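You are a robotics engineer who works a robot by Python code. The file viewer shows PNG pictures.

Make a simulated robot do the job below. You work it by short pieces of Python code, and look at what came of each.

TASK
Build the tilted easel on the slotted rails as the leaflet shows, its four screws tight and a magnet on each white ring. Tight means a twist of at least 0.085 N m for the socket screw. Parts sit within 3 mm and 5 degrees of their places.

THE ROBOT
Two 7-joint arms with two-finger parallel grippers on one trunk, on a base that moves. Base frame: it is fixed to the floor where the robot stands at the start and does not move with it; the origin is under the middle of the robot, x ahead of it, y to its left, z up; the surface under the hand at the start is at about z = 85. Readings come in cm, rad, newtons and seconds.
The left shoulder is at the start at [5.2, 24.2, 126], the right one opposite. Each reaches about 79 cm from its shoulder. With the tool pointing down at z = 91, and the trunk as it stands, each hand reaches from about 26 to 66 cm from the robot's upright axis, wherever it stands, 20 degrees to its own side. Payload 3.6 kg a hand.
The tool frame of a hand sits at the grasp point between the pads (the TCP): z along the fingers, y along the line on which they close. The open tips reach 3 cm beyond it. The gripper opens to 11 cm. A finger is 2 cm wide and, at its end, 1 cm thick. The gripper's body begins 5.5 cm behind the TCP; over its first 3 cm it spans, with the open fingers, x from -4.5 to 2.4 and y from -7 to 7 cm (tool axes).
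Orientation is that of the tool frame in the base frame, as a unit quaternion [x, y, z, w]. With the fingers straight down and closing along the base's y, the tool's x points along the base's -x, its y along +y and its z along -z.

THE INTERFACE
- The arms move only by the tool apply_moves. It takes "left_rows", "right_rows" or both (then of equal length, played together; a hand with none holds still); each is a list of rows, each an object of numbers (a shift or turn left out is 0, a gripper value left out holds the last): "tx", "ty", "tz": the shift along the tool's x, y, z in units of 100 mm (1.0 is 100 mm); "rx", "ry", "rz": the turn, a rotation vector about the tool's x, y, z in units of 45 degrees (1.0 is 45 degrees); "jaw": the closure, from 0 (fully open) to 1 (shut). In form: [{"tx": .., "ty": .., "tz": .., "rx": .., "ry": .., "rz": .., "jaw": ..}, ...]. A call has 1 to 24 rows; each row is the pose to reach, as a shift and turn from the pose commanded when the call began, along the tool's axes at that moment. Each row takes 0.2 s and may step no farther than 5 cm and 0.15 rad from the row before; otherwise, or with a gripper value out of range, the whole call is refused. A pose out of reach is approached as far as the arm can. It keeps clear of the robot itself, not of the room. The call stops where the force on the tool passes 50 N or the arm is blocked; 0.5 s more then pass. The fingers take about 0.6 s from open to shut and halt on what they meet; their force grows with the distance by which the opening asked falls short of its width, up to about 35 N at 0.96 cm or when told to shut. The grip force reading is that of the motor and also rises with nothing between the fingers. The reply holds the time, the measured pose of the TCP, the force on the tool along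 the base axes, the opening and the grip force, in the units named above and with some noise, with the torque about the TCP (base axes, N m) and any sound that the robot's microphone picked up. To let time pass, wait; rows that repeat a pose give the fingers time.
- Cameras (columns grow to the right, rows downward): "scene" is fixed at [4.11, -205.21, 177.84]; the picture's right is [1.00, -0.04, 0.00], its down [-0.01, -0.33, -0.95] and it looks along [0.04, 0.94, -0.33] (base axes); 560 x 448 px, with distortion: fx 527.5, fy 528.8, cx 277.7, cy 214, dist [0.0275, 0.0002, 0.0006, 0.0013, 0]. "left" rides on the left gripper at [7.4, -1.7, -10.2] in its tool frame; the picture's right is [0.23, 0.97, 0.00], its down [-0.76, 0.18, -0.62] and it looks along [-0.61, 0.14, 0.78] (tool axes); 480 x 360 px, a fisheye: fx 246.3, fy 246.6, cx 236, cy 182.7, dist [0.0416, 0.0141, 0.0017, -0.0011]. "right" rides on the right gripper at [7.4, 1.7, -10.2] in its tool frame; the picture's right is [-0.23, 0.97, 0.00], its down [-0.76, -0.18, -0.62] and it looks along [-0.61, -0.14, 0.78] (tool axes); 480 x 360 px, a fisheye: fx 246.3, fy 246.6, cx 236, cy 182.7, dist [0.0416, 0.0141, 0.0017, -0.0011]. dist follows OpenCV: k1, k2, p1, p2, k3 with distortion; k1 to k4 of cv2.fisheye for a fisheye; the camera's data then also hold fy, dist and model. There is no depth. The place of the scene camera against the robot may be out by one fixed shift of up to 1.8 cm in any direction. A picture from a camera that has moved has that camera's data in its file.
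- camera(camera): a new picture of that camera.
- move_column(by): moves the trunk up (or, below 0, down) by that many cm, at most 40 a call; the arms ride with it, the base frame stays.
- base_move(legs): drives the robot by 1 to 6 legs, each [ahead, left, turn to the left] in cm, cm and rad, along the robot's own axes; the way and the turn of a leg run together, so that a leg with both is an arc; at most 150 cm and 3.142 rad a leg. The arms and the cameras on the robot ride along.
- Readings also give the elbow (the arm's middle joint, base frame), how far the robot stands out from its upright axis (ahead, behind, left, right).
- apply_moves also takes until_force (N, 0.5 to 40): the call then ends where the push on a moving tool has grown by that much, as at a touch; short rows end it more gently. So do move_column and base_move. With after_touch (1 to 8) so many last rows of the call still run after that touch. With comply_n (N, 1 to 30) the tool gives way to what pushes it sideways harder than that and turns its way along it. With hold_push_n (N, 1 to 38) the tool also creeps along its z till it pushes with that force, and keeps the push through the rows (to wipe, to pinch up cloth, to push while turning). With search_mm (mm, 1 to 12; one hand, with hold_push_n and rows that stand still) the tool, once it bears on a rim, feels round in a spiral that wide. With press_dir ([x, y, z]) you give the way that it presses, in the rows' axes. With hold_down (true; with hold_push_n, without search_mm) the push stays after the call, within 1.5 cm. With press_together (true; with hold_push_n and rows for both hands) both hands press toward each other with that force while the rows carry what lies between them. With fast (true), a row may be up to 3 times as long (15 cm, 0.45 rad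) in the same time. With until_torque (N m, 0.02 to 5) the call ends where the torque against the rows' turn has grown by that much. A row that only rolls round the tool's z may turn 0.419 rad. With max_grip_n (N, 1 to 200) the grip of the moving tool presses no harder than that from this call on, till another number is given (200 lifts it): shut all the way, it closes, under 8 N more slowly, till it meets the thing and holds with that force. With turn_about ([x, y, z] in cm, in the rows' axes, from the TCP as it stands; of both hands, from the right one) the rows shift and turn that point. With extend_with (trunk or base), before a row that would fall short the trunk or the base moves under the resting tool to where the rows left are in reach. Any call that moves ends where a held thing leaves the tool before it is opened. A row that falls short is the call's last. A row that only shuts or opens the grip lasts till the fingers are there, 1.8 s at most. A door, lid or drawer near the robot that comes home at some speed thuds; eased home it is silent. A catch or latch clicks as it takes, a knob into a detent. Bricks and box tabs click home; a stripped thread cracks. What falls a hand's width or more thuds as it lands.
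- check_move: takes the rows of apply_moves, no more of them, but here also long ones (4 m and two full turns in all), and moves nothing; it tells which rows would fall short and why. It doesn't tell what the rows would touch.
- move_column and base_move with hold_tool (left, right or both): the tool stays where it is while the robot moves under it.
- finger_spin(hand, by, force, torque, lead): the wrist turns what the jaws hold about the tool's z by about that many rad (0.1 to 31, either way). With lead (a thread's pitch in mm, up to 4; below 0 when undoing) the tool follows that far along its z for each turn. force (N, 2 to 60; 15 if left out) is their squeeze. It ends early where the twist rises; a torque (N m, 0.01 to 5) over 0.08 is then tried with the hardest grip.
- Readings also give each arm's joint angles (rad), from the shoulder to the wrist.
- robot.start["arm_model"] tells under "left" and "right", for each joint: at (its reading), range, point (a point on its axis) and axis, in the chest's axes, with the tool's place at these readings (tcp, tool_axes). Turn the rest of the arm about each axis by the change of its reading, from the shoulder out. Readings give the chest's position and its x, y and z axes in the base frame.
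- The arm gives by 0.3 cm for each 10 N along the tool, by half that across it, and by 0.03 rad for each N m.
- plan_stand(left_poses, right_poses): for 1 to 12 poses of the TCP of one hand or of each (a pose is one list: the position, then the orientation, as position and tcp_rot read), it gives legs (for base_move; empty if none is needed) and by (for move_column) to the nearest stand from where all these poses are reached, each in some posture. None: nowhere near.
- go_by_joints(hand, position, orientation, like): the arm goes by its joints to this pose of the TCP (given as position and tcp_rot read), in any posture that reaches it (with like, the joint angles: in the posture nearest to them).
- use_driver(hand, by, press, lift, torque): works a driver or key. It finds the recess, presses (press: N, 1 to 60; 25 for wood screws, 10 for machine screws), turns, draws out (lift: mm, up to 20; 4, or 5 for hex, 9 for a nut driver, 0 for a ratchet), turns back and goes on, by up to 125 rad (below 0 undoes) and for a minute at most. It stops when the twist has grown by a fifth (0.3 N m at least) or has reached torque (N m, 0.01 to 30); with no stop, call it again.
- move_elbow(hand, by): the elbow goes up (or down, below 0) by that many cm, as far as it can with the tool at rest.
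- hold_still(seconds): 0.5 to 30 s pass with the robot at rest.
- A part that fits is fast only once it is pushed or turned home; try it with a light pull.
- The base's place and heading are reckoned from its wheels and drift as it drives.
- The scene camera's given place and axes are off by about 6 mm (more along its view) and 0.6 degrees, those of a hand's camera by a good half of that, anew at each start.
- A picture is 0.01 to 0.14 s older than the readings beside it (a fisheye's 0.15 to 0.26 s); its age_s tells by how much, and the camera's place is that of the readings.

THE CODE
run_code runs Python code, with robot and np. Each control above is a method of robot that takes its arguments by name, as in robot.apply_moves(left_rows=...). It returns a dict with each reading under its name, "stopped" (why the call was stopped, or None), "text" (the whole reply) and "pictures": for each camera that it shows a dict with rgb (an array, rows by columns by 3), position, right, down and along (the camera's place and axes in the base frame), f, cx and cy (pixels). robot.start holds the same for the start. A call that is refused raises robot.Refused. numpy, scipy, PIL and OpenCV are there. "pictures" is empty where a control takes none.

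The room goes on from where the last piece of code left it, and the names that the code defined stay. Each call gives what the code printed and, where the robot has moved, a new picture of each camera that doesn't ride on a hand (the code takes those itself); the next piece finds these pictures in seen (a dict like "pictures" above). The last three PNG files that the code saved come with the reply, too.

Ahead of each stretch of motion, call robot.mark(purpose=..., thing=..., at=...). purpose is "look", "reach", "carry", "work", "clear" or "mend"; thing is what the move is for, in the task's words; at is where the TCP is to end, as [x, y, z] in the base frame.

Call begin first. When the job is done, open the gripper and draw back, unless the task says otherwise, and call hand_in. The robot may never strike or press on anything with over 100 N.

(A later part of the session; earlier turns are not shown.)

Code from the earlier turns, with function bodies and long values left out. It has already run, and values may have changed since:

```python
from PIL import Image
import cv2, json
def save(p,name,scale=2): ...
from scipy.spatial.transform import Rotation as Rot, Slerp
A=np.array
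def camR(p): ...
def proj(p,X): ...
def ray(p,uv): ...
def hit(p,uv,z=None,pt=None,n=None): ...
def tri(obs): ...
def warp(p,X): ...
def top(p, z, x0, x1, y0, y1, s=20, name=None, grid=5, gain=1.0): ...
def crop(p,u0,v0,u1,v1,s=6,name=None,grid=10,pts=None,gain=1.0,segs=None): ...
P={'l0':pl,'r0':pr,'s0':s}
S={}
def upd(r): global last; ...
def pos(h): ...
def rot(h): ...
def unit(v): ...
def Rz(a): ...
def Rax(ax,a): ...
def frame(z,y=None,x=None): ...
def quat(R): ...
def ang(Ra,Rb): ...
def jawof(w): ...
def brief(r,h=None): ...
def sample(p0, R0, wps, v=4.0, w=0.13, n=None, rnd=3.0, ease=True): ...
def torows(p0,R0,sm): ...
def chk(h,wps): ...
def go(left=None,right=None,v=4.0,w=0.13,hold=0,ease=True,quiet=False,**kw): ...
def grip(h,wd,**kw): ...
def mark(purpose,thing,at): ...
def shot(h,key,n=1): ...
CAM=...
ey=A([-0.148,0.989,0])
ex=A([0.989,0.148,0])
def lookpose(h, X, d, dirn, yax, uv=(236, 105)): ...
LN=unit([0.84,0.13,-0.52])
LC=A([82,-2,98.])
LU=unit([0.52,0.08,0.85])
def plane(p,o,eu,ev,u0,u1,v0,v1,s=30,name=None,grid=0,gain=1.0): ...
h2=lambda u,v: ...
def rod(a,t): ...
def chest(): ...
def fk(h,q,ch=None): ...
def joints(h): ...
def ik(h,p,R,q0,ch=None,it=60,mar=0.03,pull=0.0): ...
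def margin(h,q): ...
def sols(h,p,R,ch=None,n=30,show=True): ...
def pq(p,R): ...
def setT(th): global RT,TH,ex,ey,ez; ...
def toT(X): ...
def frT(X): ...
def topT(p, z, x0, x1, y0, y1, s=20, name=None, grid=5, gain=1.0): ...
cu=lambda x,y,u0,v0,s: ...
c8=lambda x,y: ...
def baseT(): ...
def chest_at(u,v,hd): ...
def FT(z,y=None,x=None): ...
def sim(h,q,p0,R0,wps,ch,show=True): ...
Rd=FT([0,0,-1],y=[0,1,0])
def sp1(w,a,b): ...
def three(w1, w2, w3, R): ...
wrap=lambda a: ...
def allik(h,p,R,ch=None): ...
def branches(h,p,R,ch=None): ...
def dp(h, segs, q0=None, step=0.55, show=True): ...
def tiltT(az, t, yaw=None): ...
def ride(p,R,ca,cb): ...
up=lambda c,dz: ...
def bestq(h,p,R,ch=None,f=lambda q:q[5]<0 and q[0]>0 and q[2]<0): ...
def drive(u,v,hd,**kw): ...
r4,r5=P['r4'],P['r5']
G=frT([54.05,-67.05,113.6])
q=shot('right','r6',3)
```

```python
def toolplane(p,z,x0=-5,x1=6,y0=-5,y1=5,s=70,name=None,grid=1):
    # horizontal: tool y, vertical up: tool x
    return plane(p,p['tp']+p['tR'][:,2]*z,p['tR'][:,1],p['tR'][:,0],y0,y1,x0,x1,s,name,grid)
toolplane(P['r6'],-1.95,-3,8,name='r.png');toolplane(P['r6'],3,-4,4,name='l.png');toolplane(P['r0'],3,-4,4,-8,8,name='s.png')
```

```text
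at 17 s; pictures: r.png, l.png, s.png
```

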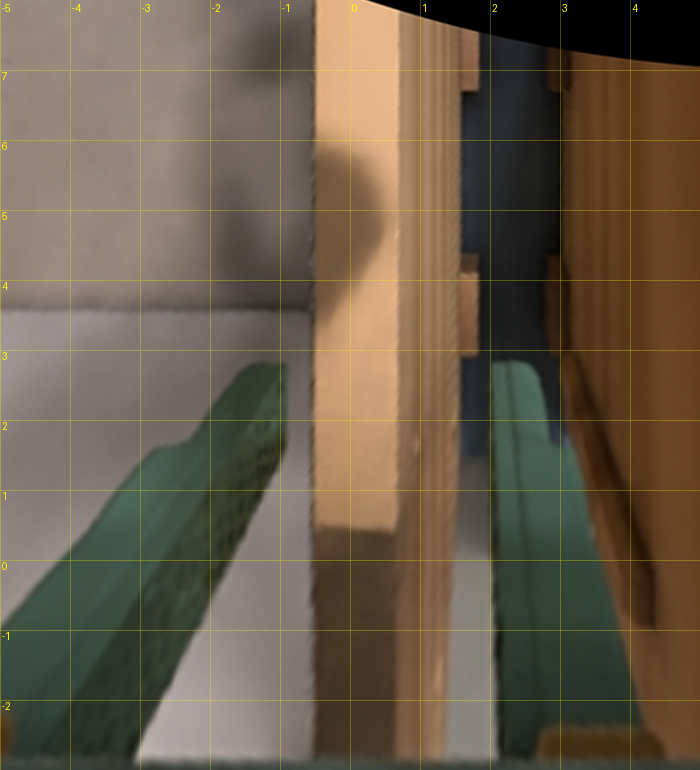

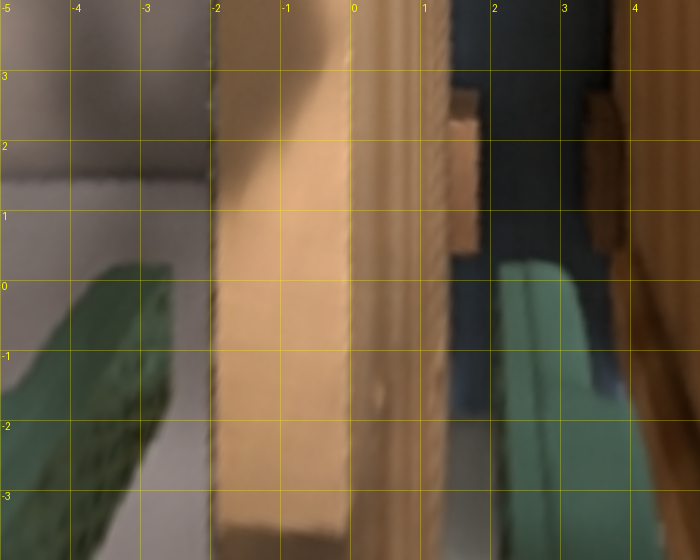

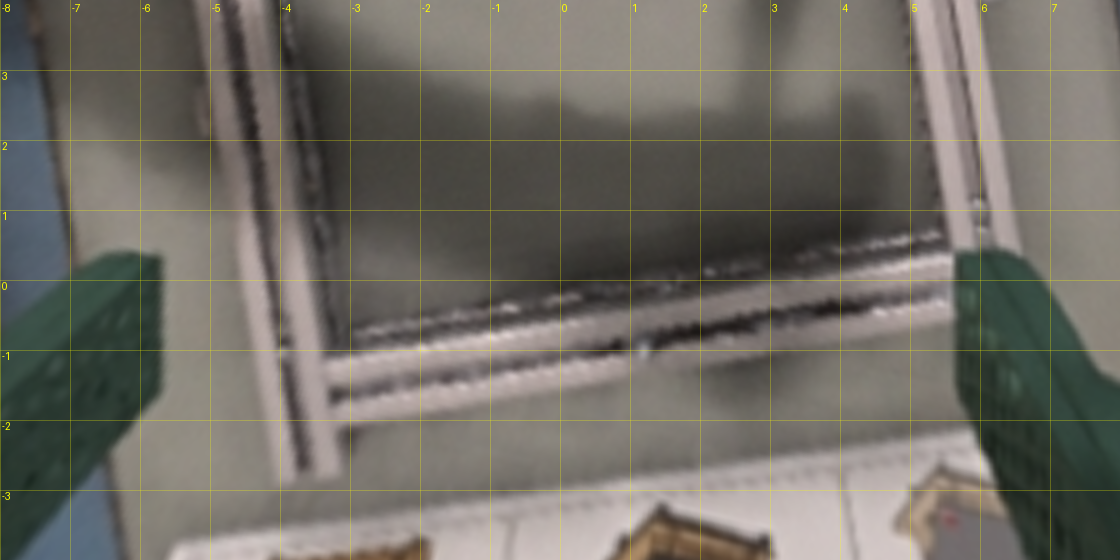

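```python
for k,p in P.items():
    if 'tp' in p:
        c=p['tR'].T@(p['position']-p['tp']);Rc=p['tR'].T@camR(p);print(k,c,np.degrees(Rot.from_matrix(CAM[p['hand']][1].T@Rc).as_rotvec()))
for i in range(4):
    r=robot.camera(camera='right');p=r['pictures']['right'];print(p['position'],p['along'],list(r.keys()))
mark('reach','base board',G)
grip('right',0)
```

```text
l0 [  7.323  -1.555 -10.285] [0. 0. 0.]
r0 [  7.32   2.01 -10.23] [0. 0. 0.]
r1 [  7.379   1.576 -10.223] [-0.041  0.02  -0.042]
r2 [  7.326   1.751 -10.114] [-0.007 -0.133  0.102]
l2 [  7.29   -1.72  -10.306] [-0.021  0.027 -0.217]
r3 [  7.349   1.89  -10.084] [-0.074 -0.051  0.035]
r4 [  7.355   1.845 -10.134] [-0.186 -0.142  0.114]
r5 [  7.34    1.748 -10.196] [-0.02  -0.     0.123]
l5 [  7.299  -1.697 -10.305] [-0.058  0.112 -0.004]
r6 [  7.113   1.831 -10.169] [-0.055 -0.099  0.217]
[ 57.18 -56.26 123.8 ] [ 0.625 -0.038 -0.779] ['stopped', 'text', 'taken', 'pictures']
[ 57.18 -56.26 123.8 ] [ 0.625 -0.038 -0.779] ['stopped', 'text', 'taken', 'pictures']
[ 57.18 -56.26 123.8 ] [ 0.625 -0.038 -0.779] ['stopped', 'text', 'taken', 'pictures']
[ 57.18 -56.26 123.8 ] [ 0.625 -0.038 -0.779] ['stopped', 'text', 'taken', 'pictures']
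t=17.9 stop=None
 r p=[ 64.5  -56.83 113.7 ] z=[ 0.004  0.004 -1.   ] y=[-0.165  0.986  0.004] F=[-2.3  0.9  1.1] T=[ 0.18  0.   -0.01] w=1.20 g=34.7 q=[ 2.02  1.26 -1.81  1.68  2.38 -2.04  1.1 ] right joints allow a turn about the tool's z of: [2.094, -4.538]
at 18 s; pictures: scene
```

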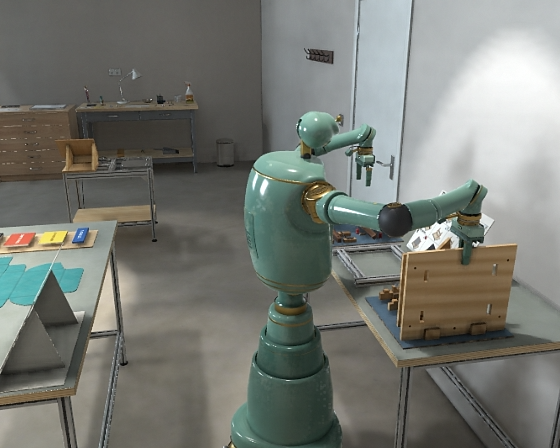

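```python
mark('carry','base board',frT([38.7,-10.5,90.5]))
GB=(pos('right'),rot('right'))
go(right=[(pos('right')+[0,0,7],None)],v=2.5,hold=2)
q=shot('right','r7',2);print(q['tR'].T@(q['position']-q['tp']),q['position'])
e0=(frT([57,-69,128]),tiltT(-80,55,10));e1=(frT([65,-56,126]),tiltT(-10,68,80))
chk('right',[e0,e1])
```

```text
t=19.2 stop=None
 r p=[ 64.76 -56.81 120.76] z=[ 0.006  0.001 -1.   ] y=[-0.167  0.986 -0.001] F=[ 0.1  0.7 -7.6] T=[-0.01 -0.04  0.  ] w=1.21 g=35.4 q=[ 2.18  1.2  -1.81  1.6   2.59 -2.28  1.22] right joints allow a turn about the tool's z of: [2.094, -4.712]
  err right [0.26 0.02 0.06] 0.3 deg
[ 7.336  1.779 -9.995] [ 57.17 -56.29 130.71]
right 8 rows: every row is in reach
at 19 s; pictures: scene
```

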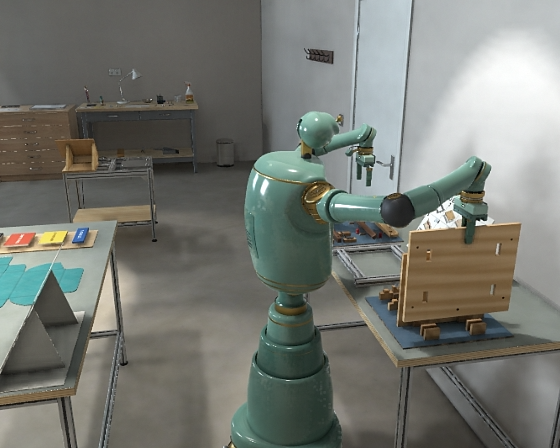

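```python
MS={'left':[],'right':[]}
for k,p in P.items():
    if 'tp' in p: MS[p['hand']].append((p['tR'].T@(p['position']-p['tp']),p['tR'].T@camR(p)))
def mount(h): return np.mean([m[0] for m in MS[h]],0),Rot.from_matrix(A([m[1] for m in MS[h]])).mean().as_matrix()
def upd(r):
    global last
    last=r
    for k,v in r.items():
        if k not in('pictures','text'): S[k]=v
    for h in('left','right'):
        if h+'_position' in r:
            p=robot.camera(camera=h)['pictures'][h];R=rot(h)
            MS[h].append((R.T@(p['position']-pos(h)),R.T@camR(p)))
            c,Rc=mount(h);R=camR(p)@Rc.T;S[h+'_tcp_rot']=quat(R);S[h+'_position']=(p['position']-R@c).tolist()
    return r
def brief(r,h=None):
    o='t=%.1f stop=%s'%(r.get('time_s',-1),r.get('stopped'))
    for k in (['left','right'] if h is None else [h]):
        o+='\n %s T%s z=%s y=%s F=%s M=%s w=%.2f g=%.1f q=%s'%(k[0],np.round(toT(pos(k)),2),toT(rot(k)[:,2]),toT(rot(k)[:,1]),np.round(toT(r[k+'_wrist_force']),1),np.round(toT(r[k+'_torque']),2),r[k+'_grip_width'],r[k+'_grasp_force'],np.round(A(r[k+'_joint angles']),2))
    ex=[l for l in r['text'].split('\n') if not any(l.startswith(k) for k in('time_s','left_','right_','trunk travel','robot x','stands out','chest ')) and 'joints allow a turn' not in l]
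    print(o,' | '.join(ex))
go(right=[e0,e1],v=3,w=0.09)
q=shot('right','r8',2);save(q,'r.png')
```

```text
t=25.6 stop=None
 r T[ 65.12 -55.75 125.66] z=[ 0.915 -0.16  -0.371] y=[-0.369  0.043 -0.929] F=[ 0.4  0.5 -6.3] M=[0.24 0.79 0.  ] w=1.21 g=34.8 q=[ 1.94  1.18 -1.67  2.15  1.03 -1.43  0.14] 
  err right [ 0.076  0.267 -0.344] 1.3 deg
at 26 s; pictures: scene, r.png
```

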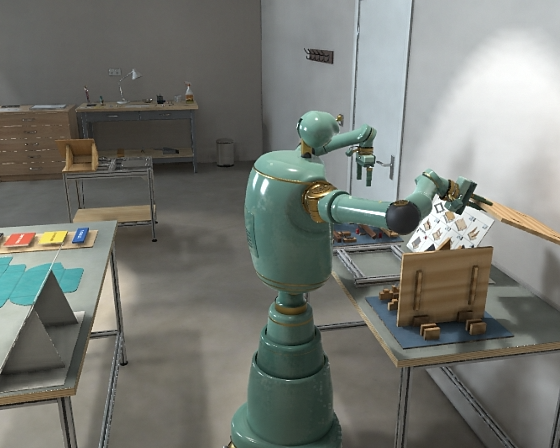

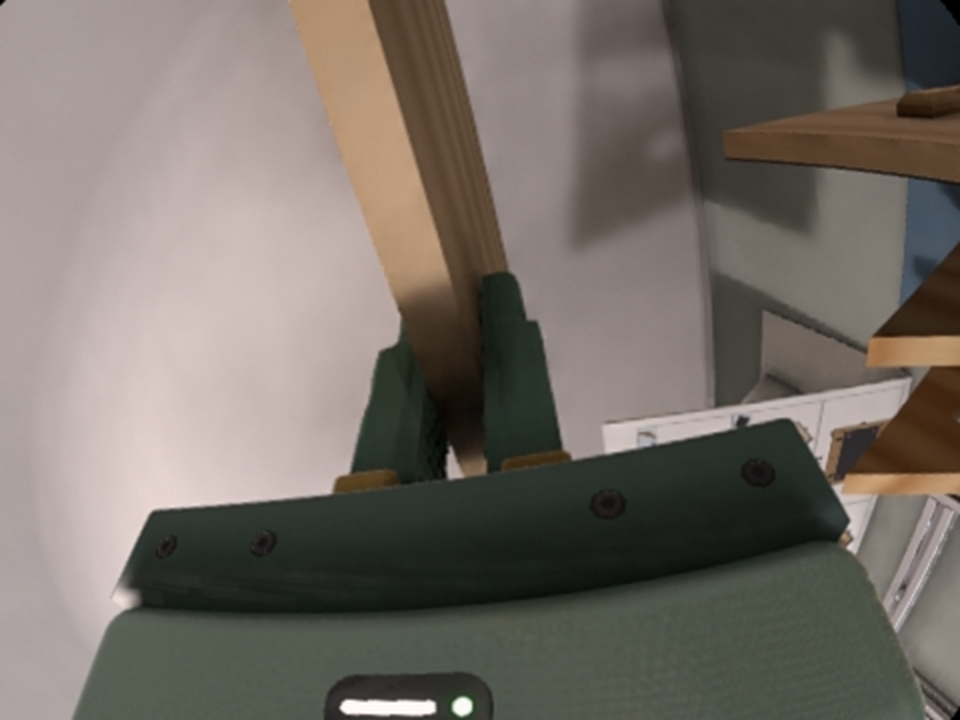

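```python
sc=shot('scene','s2',6)
mark('carry','base board',frT([38.7,-10.5,90.5]))
drive(-10,3,-10)
q=shot('left','l6',3);save(q,'l.png')
plane(sc,frT([0,-61.7,0]),ex,ez,36,76,83,116,25,'s.png',grid=2)
```

```text
t=28.9 stop=None
 l T[ 38.44  33.38 117.04] z=[-0.002 -0.001 -1.   ] y=[ 0.183  0.983 -0.002] F=[0.4 0.  0.5] M=[0.01 0.03 0.02] w=11.00 g=0.1 q=[ 1.62  1.22 -1.2   1.84  2.59 -2.44  1.58]
 r T[ 38.35 -39.54 125.68] z=[ 0.871 -0.324 -0.369] y=[-0.35   0.117 -0.929] F=[-0.1 -0.6 -7.1] M=[0.36 0.82 0.  ] w=1.21 g=35.1 q=[ 1.94  1.18 -1.66  2.15  1.03 -1.43  0.15] 
base [-10.17    3.168 -10.609]
at 29 s; pictures: scene, l.png, s.png
```

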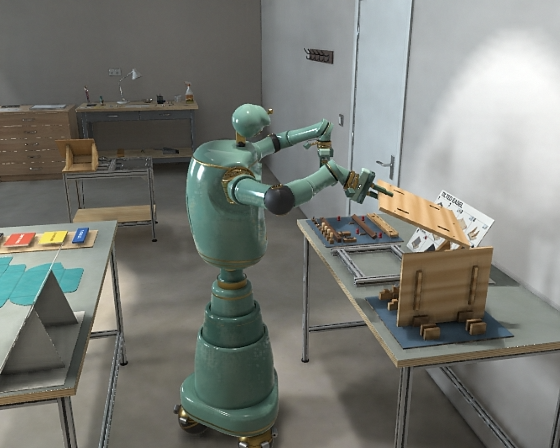

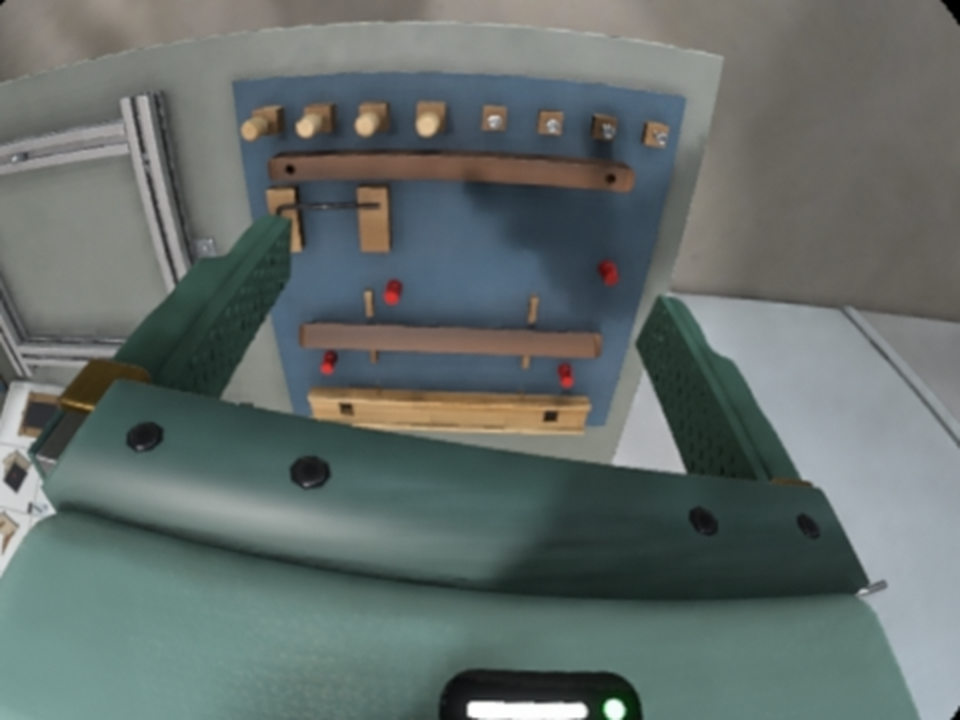

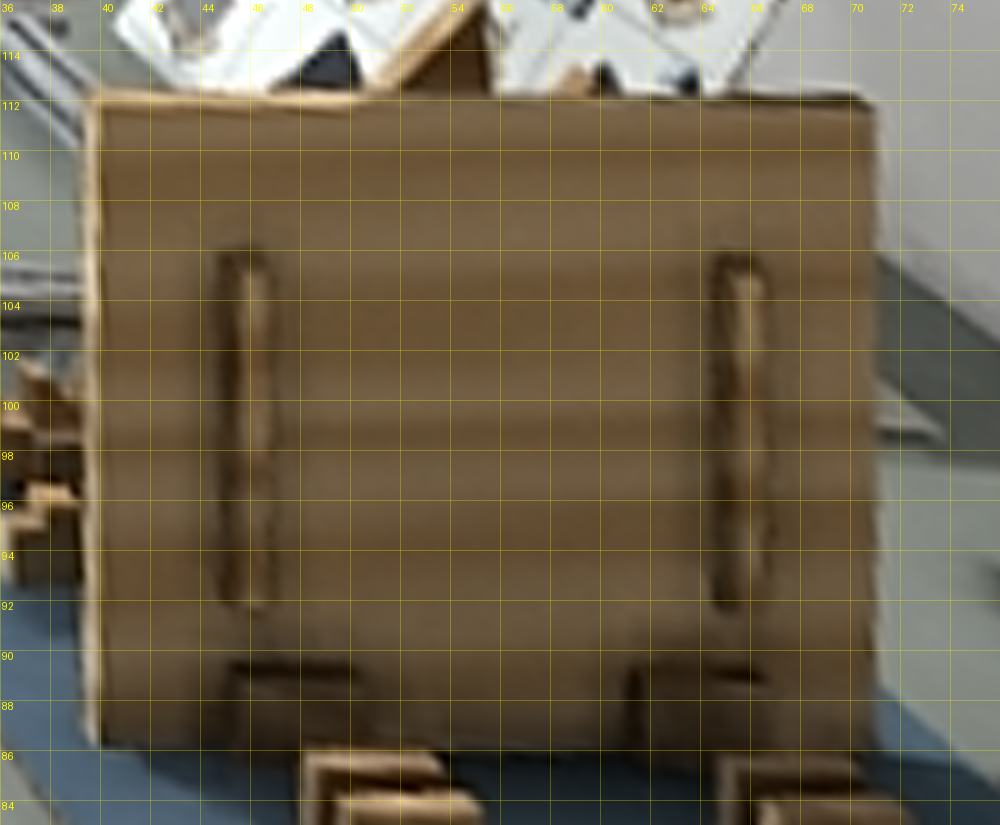

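```python
def fakecam(h,p,R):
    c,Rc=mount(h);M=R@Rc;f=dict(P['r0' if h=='right' else 'l0']);f.update(position=p+R@c,right=M[:,0],down=M[:,1],along=M[:,2]);return f
def lookfrom(h,C,X,yaw,uv=(236,110)):
    C,X=frT(C),frT(X);return lookpose(h,X,np.linalg.norm(X-C),X-C,RT@Rz(yaw)@[0,1,0],uv)
pts=frT([[39.15,-10.5,88.5],[64.15,-10.5,88.5],[41.6,5,88],[61.6,5,88],[41.6,-26,88],[61.6,-26,88]])
for C,yaw in[([44,5,114],-30),([44,5,114],-60),([46,7,114],-75),([43,4,115],-10)]:
    p,R=lookfrom('left',C,[51,-9,89],yaw);print(C,yaw,'tcp',toT(p),'z',toT(R[:,2]),'tips',[np.round(toT(p+R@A([0,s_*6.5,3]))) for s_ in(1,-1)]);print(np.round(proj(fakecam('left',p,R),pts)).tolist());print(bestq('left',p,R))
```

```text
[44, 5, 114] -30 tcp [ 49.254  -2.363 105.056] z [-0.064 -0.278 -0.959] tips [array([ 54.,   1., 101.]), array([ 44.,  -7., 104.])]
[[165.0, 37.0], [284.0, 185.0], [297.0, -36.0], [383.0, 131.0], [118.0, 114.0], [201.0, 198.0]]
[ 1.589  0.219 -1.533  0.953  2.218 -1.633  0.505]
[44, 5, 114] -60 tcp [ 48.127  -3.239 105.231] z [ 0.063 -0.17  -0.983] tips [array([ 55.,  -2., 102.]), array([ 42.,  -6., 102.])]
[[140.0, 77.0], [312.0, 158.0], [222.0, -47.0], [379.0, 63.0], [133.0, 165.0], [242.0, 205.0]]
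[ 1.591  0.216 -1.523  1.108  2.024 -1.663  0.284]
[46, 7, 114] -75 tcp [ 48.577  -2.123 105.518] z [ 0.074 -0.198 -0.977] tips [array([ 55.,  -2., 103.]), array([ 42.,  -3., 102.])]
[[140.0, 100.0], [323.0, 140.0], [179.0, -33.0], [367.0, 31.0], [155.0, 180.0], [267.0, 197.0]]
[ 1.594  0.265 -1.525  1.149  2.019 -1.625  0.023]
[43, 4, 115] -10 tcp [ 49.118  -1.96  105.573] z [-0.093 -0.341 -0.935] tips [array([ 52.,   2., 101.]), array([ 46.,  -8., 105.])]
[[196.0, 18.0], [255.0, 193.0], [343.0, 0.0], [363.0, 173.0], [120.0, 74.0], [171.0, 181.0]]
[ 1.543  0.255 -1.429  0.976  2.211 -1.661  0.826]
at 29 s; pictures: none, as the robot has not moved
```

```python
p,R=lookfrom('left',[45,6,114],[51.5,-8,89],-55)
c=chk('left',[(p,R)])
if 'every row' in c['text']:
    mark('look','slotted rails',p);go(left=[(p,R)])
    q=shot('left','l7',8);save(q,'l.png');topT(q,88,33,71,-31,10,30,'r.png',grid=2)
```

```text
left 5 rows: every row is in reach
t=32.0 stop=None
 l T[ 49.2   -2.23 105.1 ] z=[ 0.025 -0.184 -0.983] y=[ 0.943  0.33  -0.038] F=[0.6 0.5 0.7] M=[ 0.    0.01 -0.02] w=11.00 g=0.1 q=[ 1.32  0.12 -0.93  1.03  1.76 -2.1   0.4 ] 
  err left [ 0.07  -0.055 -0.065] 0.1 deg
at 32 s; pictures: scene, l.png, r.png
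```

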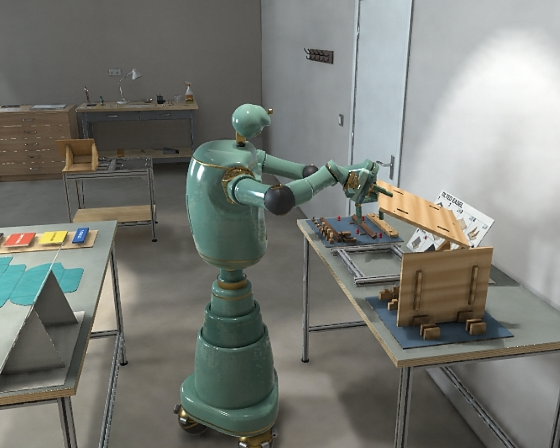

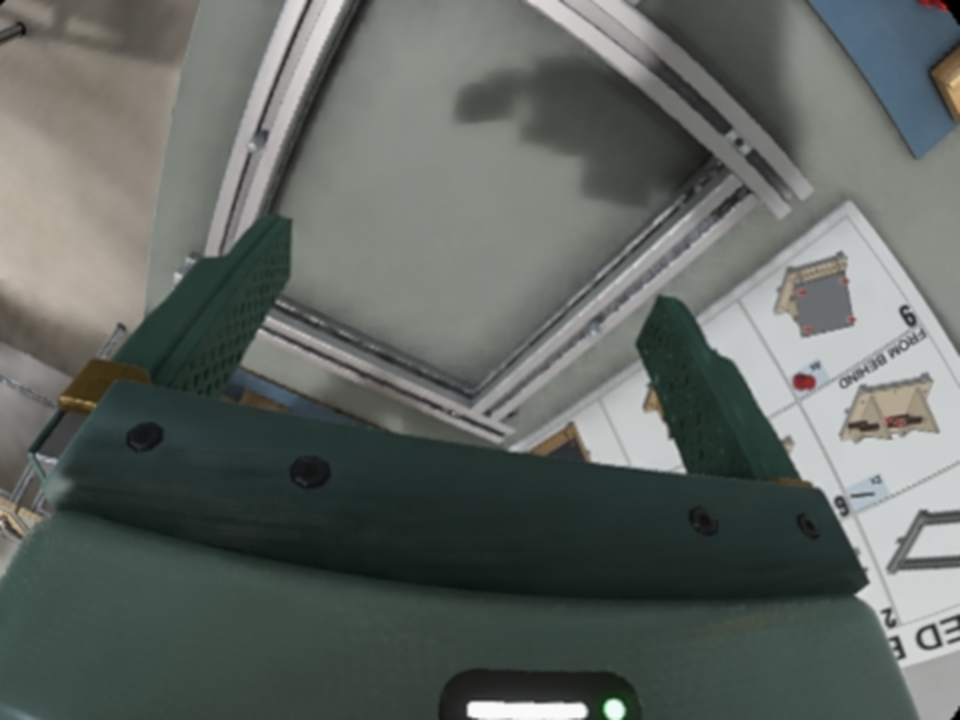

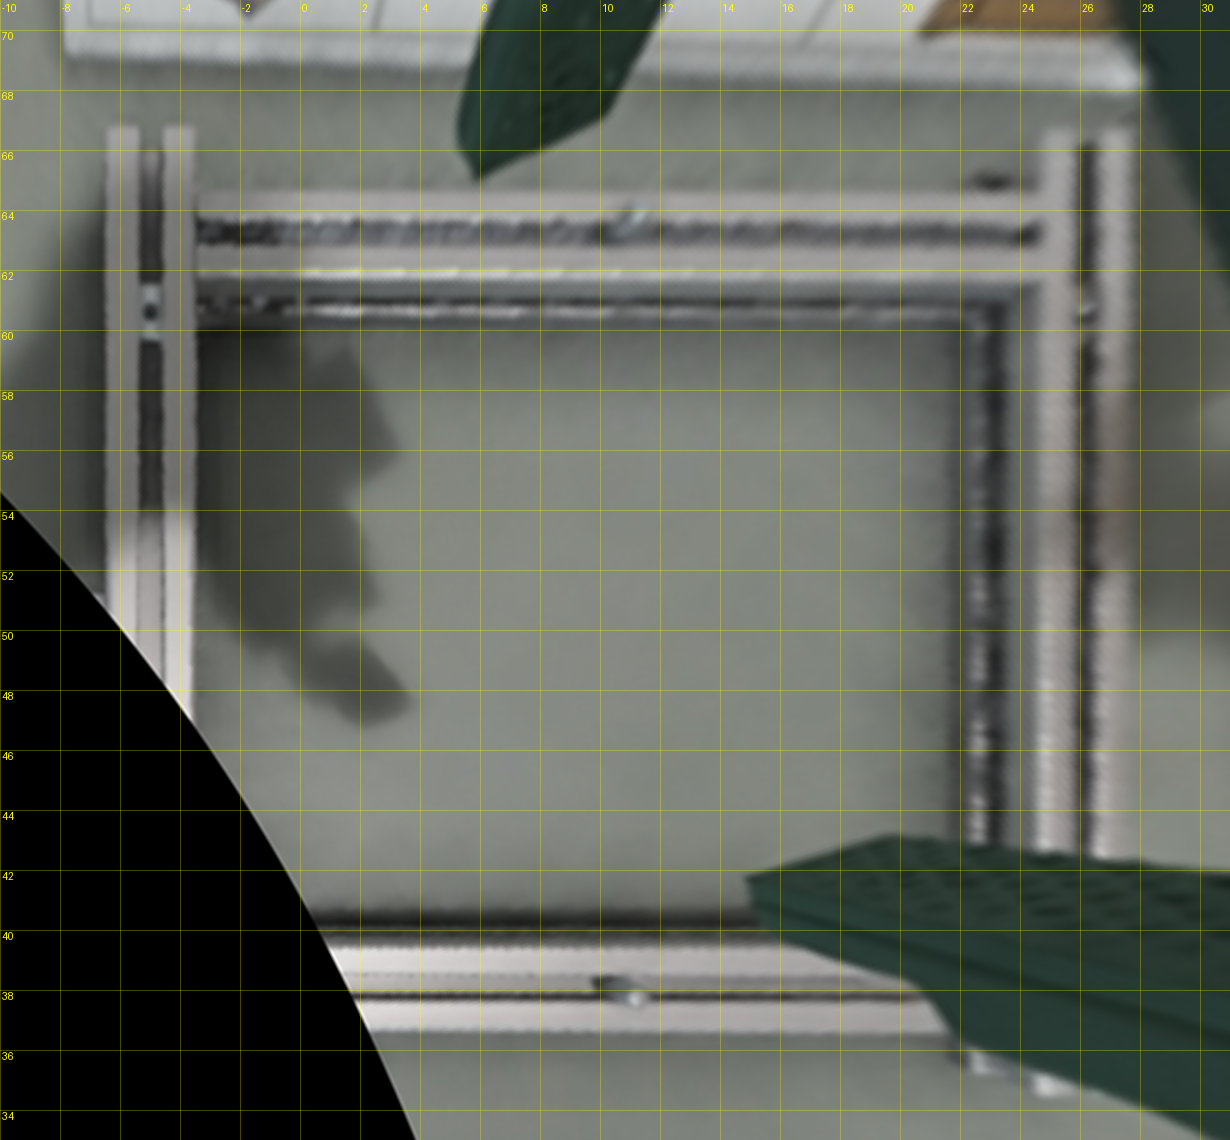

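```python
def toolcam(h,rgb):
    f=fakecam(h,np.zeros(3),np.eye(3));f['rgb']=rgb;f['tp']=np.zeros(3);f['tR']=np.eye(3);return f
ims=[]
for h,ks in(('left',['l0','l6','l7']),('right',['r1','r2','r5'])):
    for k in ks:
        f=toolcam(h,P[k]['rgb'])
        ims.append([toolplane(f,3,-3,2,-8,-4,80,grid=.5),toolplane(f,3,-3,2,4,8,80,grid=.5)])
W=Image.new('RGB',(1280,1200))
for i,(a,b) in enumerate(ims):
    W.paste(a,((i//3)*640,(i%3)*400));W.paste(b,((i//3)*640+320,(i%3)*400))
W.save('s.png');print(mount('left'),mount('right'))
```

```text
(array([  7.366,  -1.707, -10.222]), array([[ 0.228, -0.761, -0.607],
       [ 0.974,  0.178,  0.143],
       [-0.001, -0.623,  0.782]])) (array([  7.331,   1.759, -10.152]), array([[-0.227, -0.762, -0.607],
       [ 0.974, -0.177, -0.142],
       [ 0.001, -0.623,  0.782]]))
at 32 s; pictures: s.png
```

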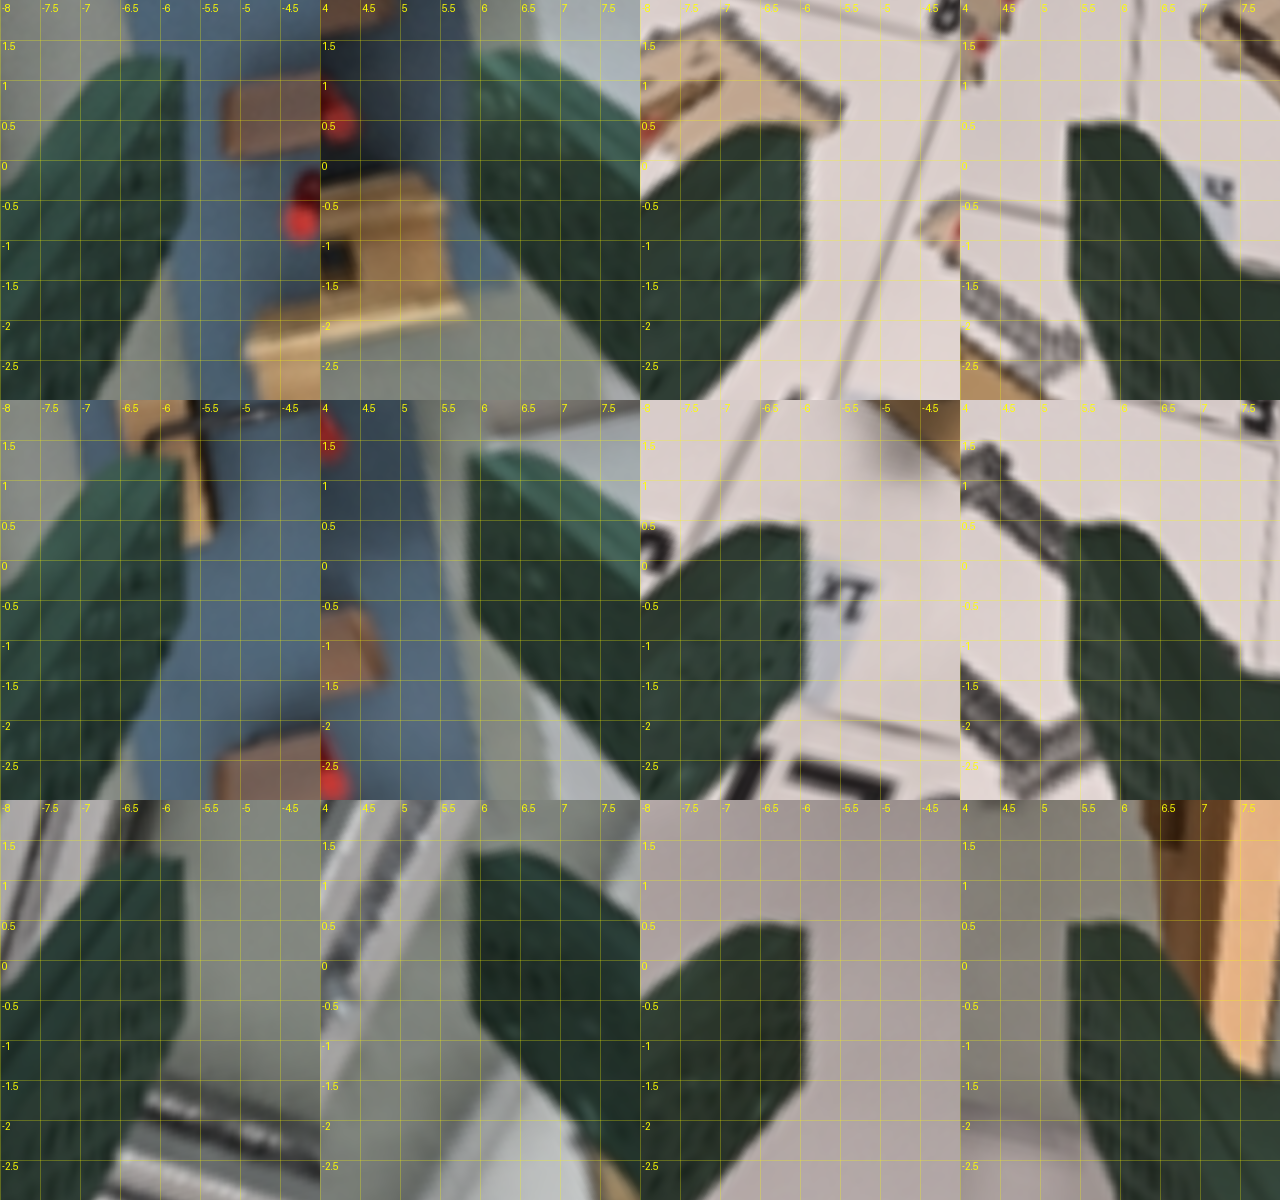

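```python
from scipy.optimize import least_squares
# gripper masks from the median of green pixels
def gmask(h,ks):
    g=np.mean([((P[k]['rgb'][...,1].astype(int)-P[k]['rgb'][...,0])>8)&(P[k]['rgb'].max(2)<150) for k in ks],0)>0.9
    g=g.astype(np.uint8);g[235:]=1
    g=cv2.morphologyEx(g,cv2.MORPH_OPEN,np.ones((5,5),np.uint8));g=cv2.dilate(g,np.ones((9,9),np.uint8))
    g=np.maximum.accumulate(g,0);return g
GM={'right':gmask('right',['r1','r2','r3','r4','r5']),'left':gmask('left',['l0','l2','l5','l6','l7'])}
SC=14
us=np.arange(-26,24,1/SC);vs=np.arange(-18,18,1/SC)
eL=unit(np.cross(LU,LN));eL*=np.sign(eL@(-ey));eU=np.cross(eL,LN);eU*=np.sign(eU[2])
LC0=LC.copy()
def rect(k,o,e1,e2):
    X=o+us[None,:,None]*e1+vs[:,None,None]*e2;p=P[k];uv=proj(p,X).astype(np.float32)
    g=cv2.remap(cv2.cvtColor(p['rgb'],cv2.COLOR_RGB2GRAY).astype(np.float32),uv[...,0],uv[...,1],cv2.INTER_CUBIC)
    m=cv2.remap(GM[p['hand']],uv[...,0],uv[...,1],cv2.INTER_NEAREST,borderMode=cv2.BORDER_CONSTANT,borderValue=1)
    return g,m,X
eL=-ey;eU=unit(frT([0.5,0,0.866]));LC0=frT([80.6,-15.9,98.])
g1,m1,XX=rect('r1',LC0,eL,eU);hw=22
ok=(cv2.dilate(m1,np.ones((2*hw+1,2*hw+1),np.uint8))==0).astype(np.uint8)
ok[:,(us<-20)|(us>17)]=0;ok[(vs<-13)|(vs>13.5)]=0
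cs=cv2.goodFeaturesToTrack(g1,90,0.03,22,mask=ok,blockSize=15).reshape(-1,2).astype(int)
OBS=[]
for i,(a,b) in enumerate(cs): OBS.append(('r1',i,proj(P['r1'],XX[b,a])))
for k in['r0','r2','r3','r4','l2','l5','l7']:
    g,m,_=rect(k,LC0,eL,eU);n=0
    for i,(a,b) in enumerate(cs):
        sr=30
        if min(a,b)<hw+sr or a+hw+sr>=g.shape[1] or b+hw+sr>=g.shape[0]: continue
        res=cv2.matchTemplate(g[b-hw-sr:b+hw+sr+1,a-hw-sr:a+hw+sr+1],g1[b-hw:b+hw+1,a-hw:a+hw+1],cv2.TM_CCOEFF_NORMED)
        _,mx,_,(x,y)=cv2.minMaxLoc(res)
        if mx<0.85 or min(x,y)==0 or max(x,y)==2*sr: continue
        aa,bb=a+x-sr,b+y-sr
        if m[bb-hw:bb+hw,aa-hw:aa+hw].any(): continue
        dx=.5*(res[y,x-1]-res[y,x+1])/(res[y,x-1]-2*mx+res[y,x+1]);dy=.5*(res[y-1,x]-res[y+1,x])/(res[y-1,x]-2*mx+res[y+1,x])
        OBS.append((k,i,proj(P[k],XX[bb,aa]+(dx*eL+dy*eU)/SC)));n+=1
    print(k,n)
STAND=dict(l0=0,r0=0,r1=0,l2=1,r2=1,r3=1,r4=1,l5=2,r5=2,r6=2,l6=3,l7=3)
TIP={'left':[((1.28,-5.70),(1,-1)),((-.68,-5.70),(-1,-1)),((1.33,5.82),(1,1)),((-.68,5.82),(-1,1))],'right':[((.43,-5.91),(1,-1)),((-1.58,-5.91),(-1,-1)),((.47,5.33),(1,1)),((-1.5,5.33),(-1,1))]}
TC={h:toolcam(h,None) for h in TIP}
TIPUV={h:[(proj(TC[h],A([a[0],a[1],3.])),b,11.0) for a,b in v] for h,v in TIP.items()}
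for yy,sg in((-2.55,-1),(2.12,1)):
    TIPUV['right'].append((proj(P['r6'],P['r6']['tp']+P['r6']['tR']@A([.25,yy,3])),(1,sg),4.46))
def fix(p,d,st=None):
    M=camR(p);M2=M@Rot.from_rotvec(np.radians(d[3:6])).as_matrix();c=p['position']+M@d[:3]
    if st is not None:
        B=Rz(st[2]);o=A([55,-5,0.]);c=B@(c-o)+o+[st[0],st[1],0];M2=B@M2
    f=dict(p);f.update(position=c,right=M2[:,0],down=M2[:,1],along=M2[:,2]);return f
crop(P['l6'],110,30,350,230,5,'l.png');crop(P['l5'],170,0,450,190,5,'r.png');crop(P['l0'],90,0,370,190,5,'s.png')
```

```text
r0 13
r2 28
r3 35
r4 51
l2 10
l5 13
l7 16
at 32 s; pictures: l.png, r.png, s.png
```

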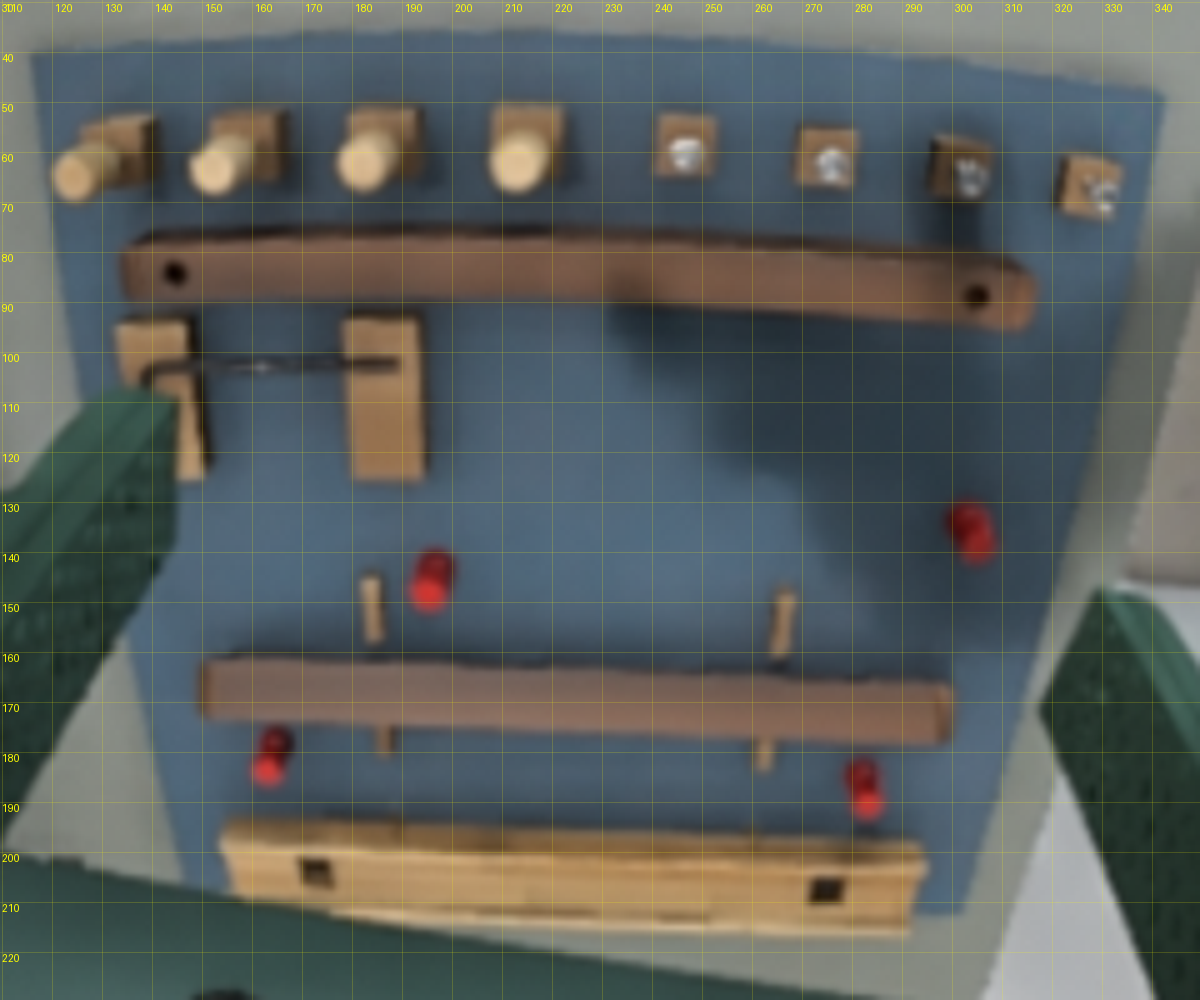

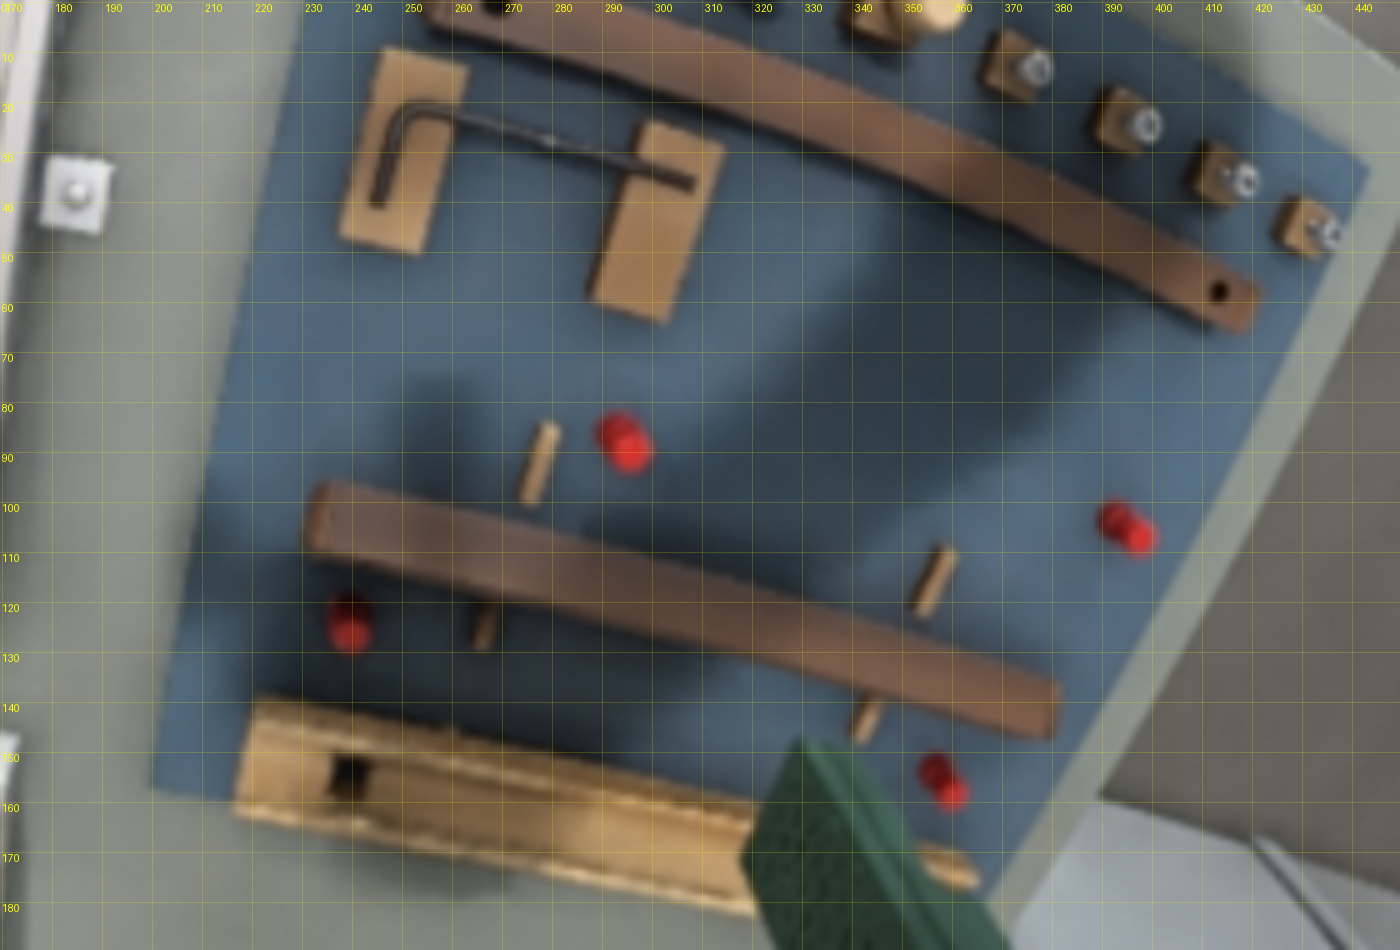

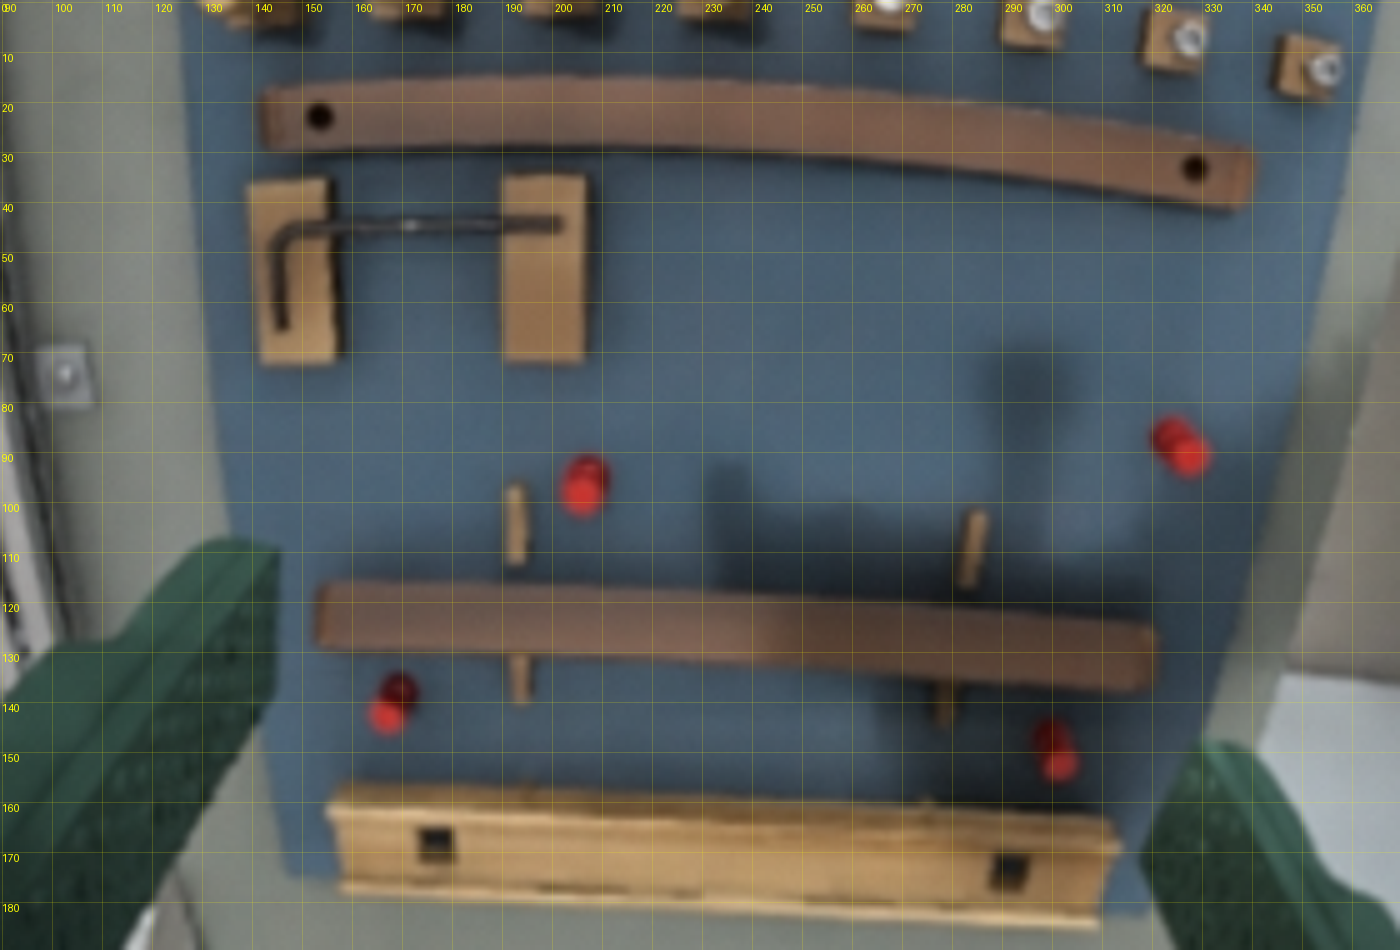

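```python
crop(P['r0'],260,0,480,160,6,'l.png');crop(P['l2'],30,0,330,190,4,'r.png');crop(P['l7'],100,0,480,230,4,'s.png')
```

```text
at 32 s; pictures: l.png, r.png, s.png
```

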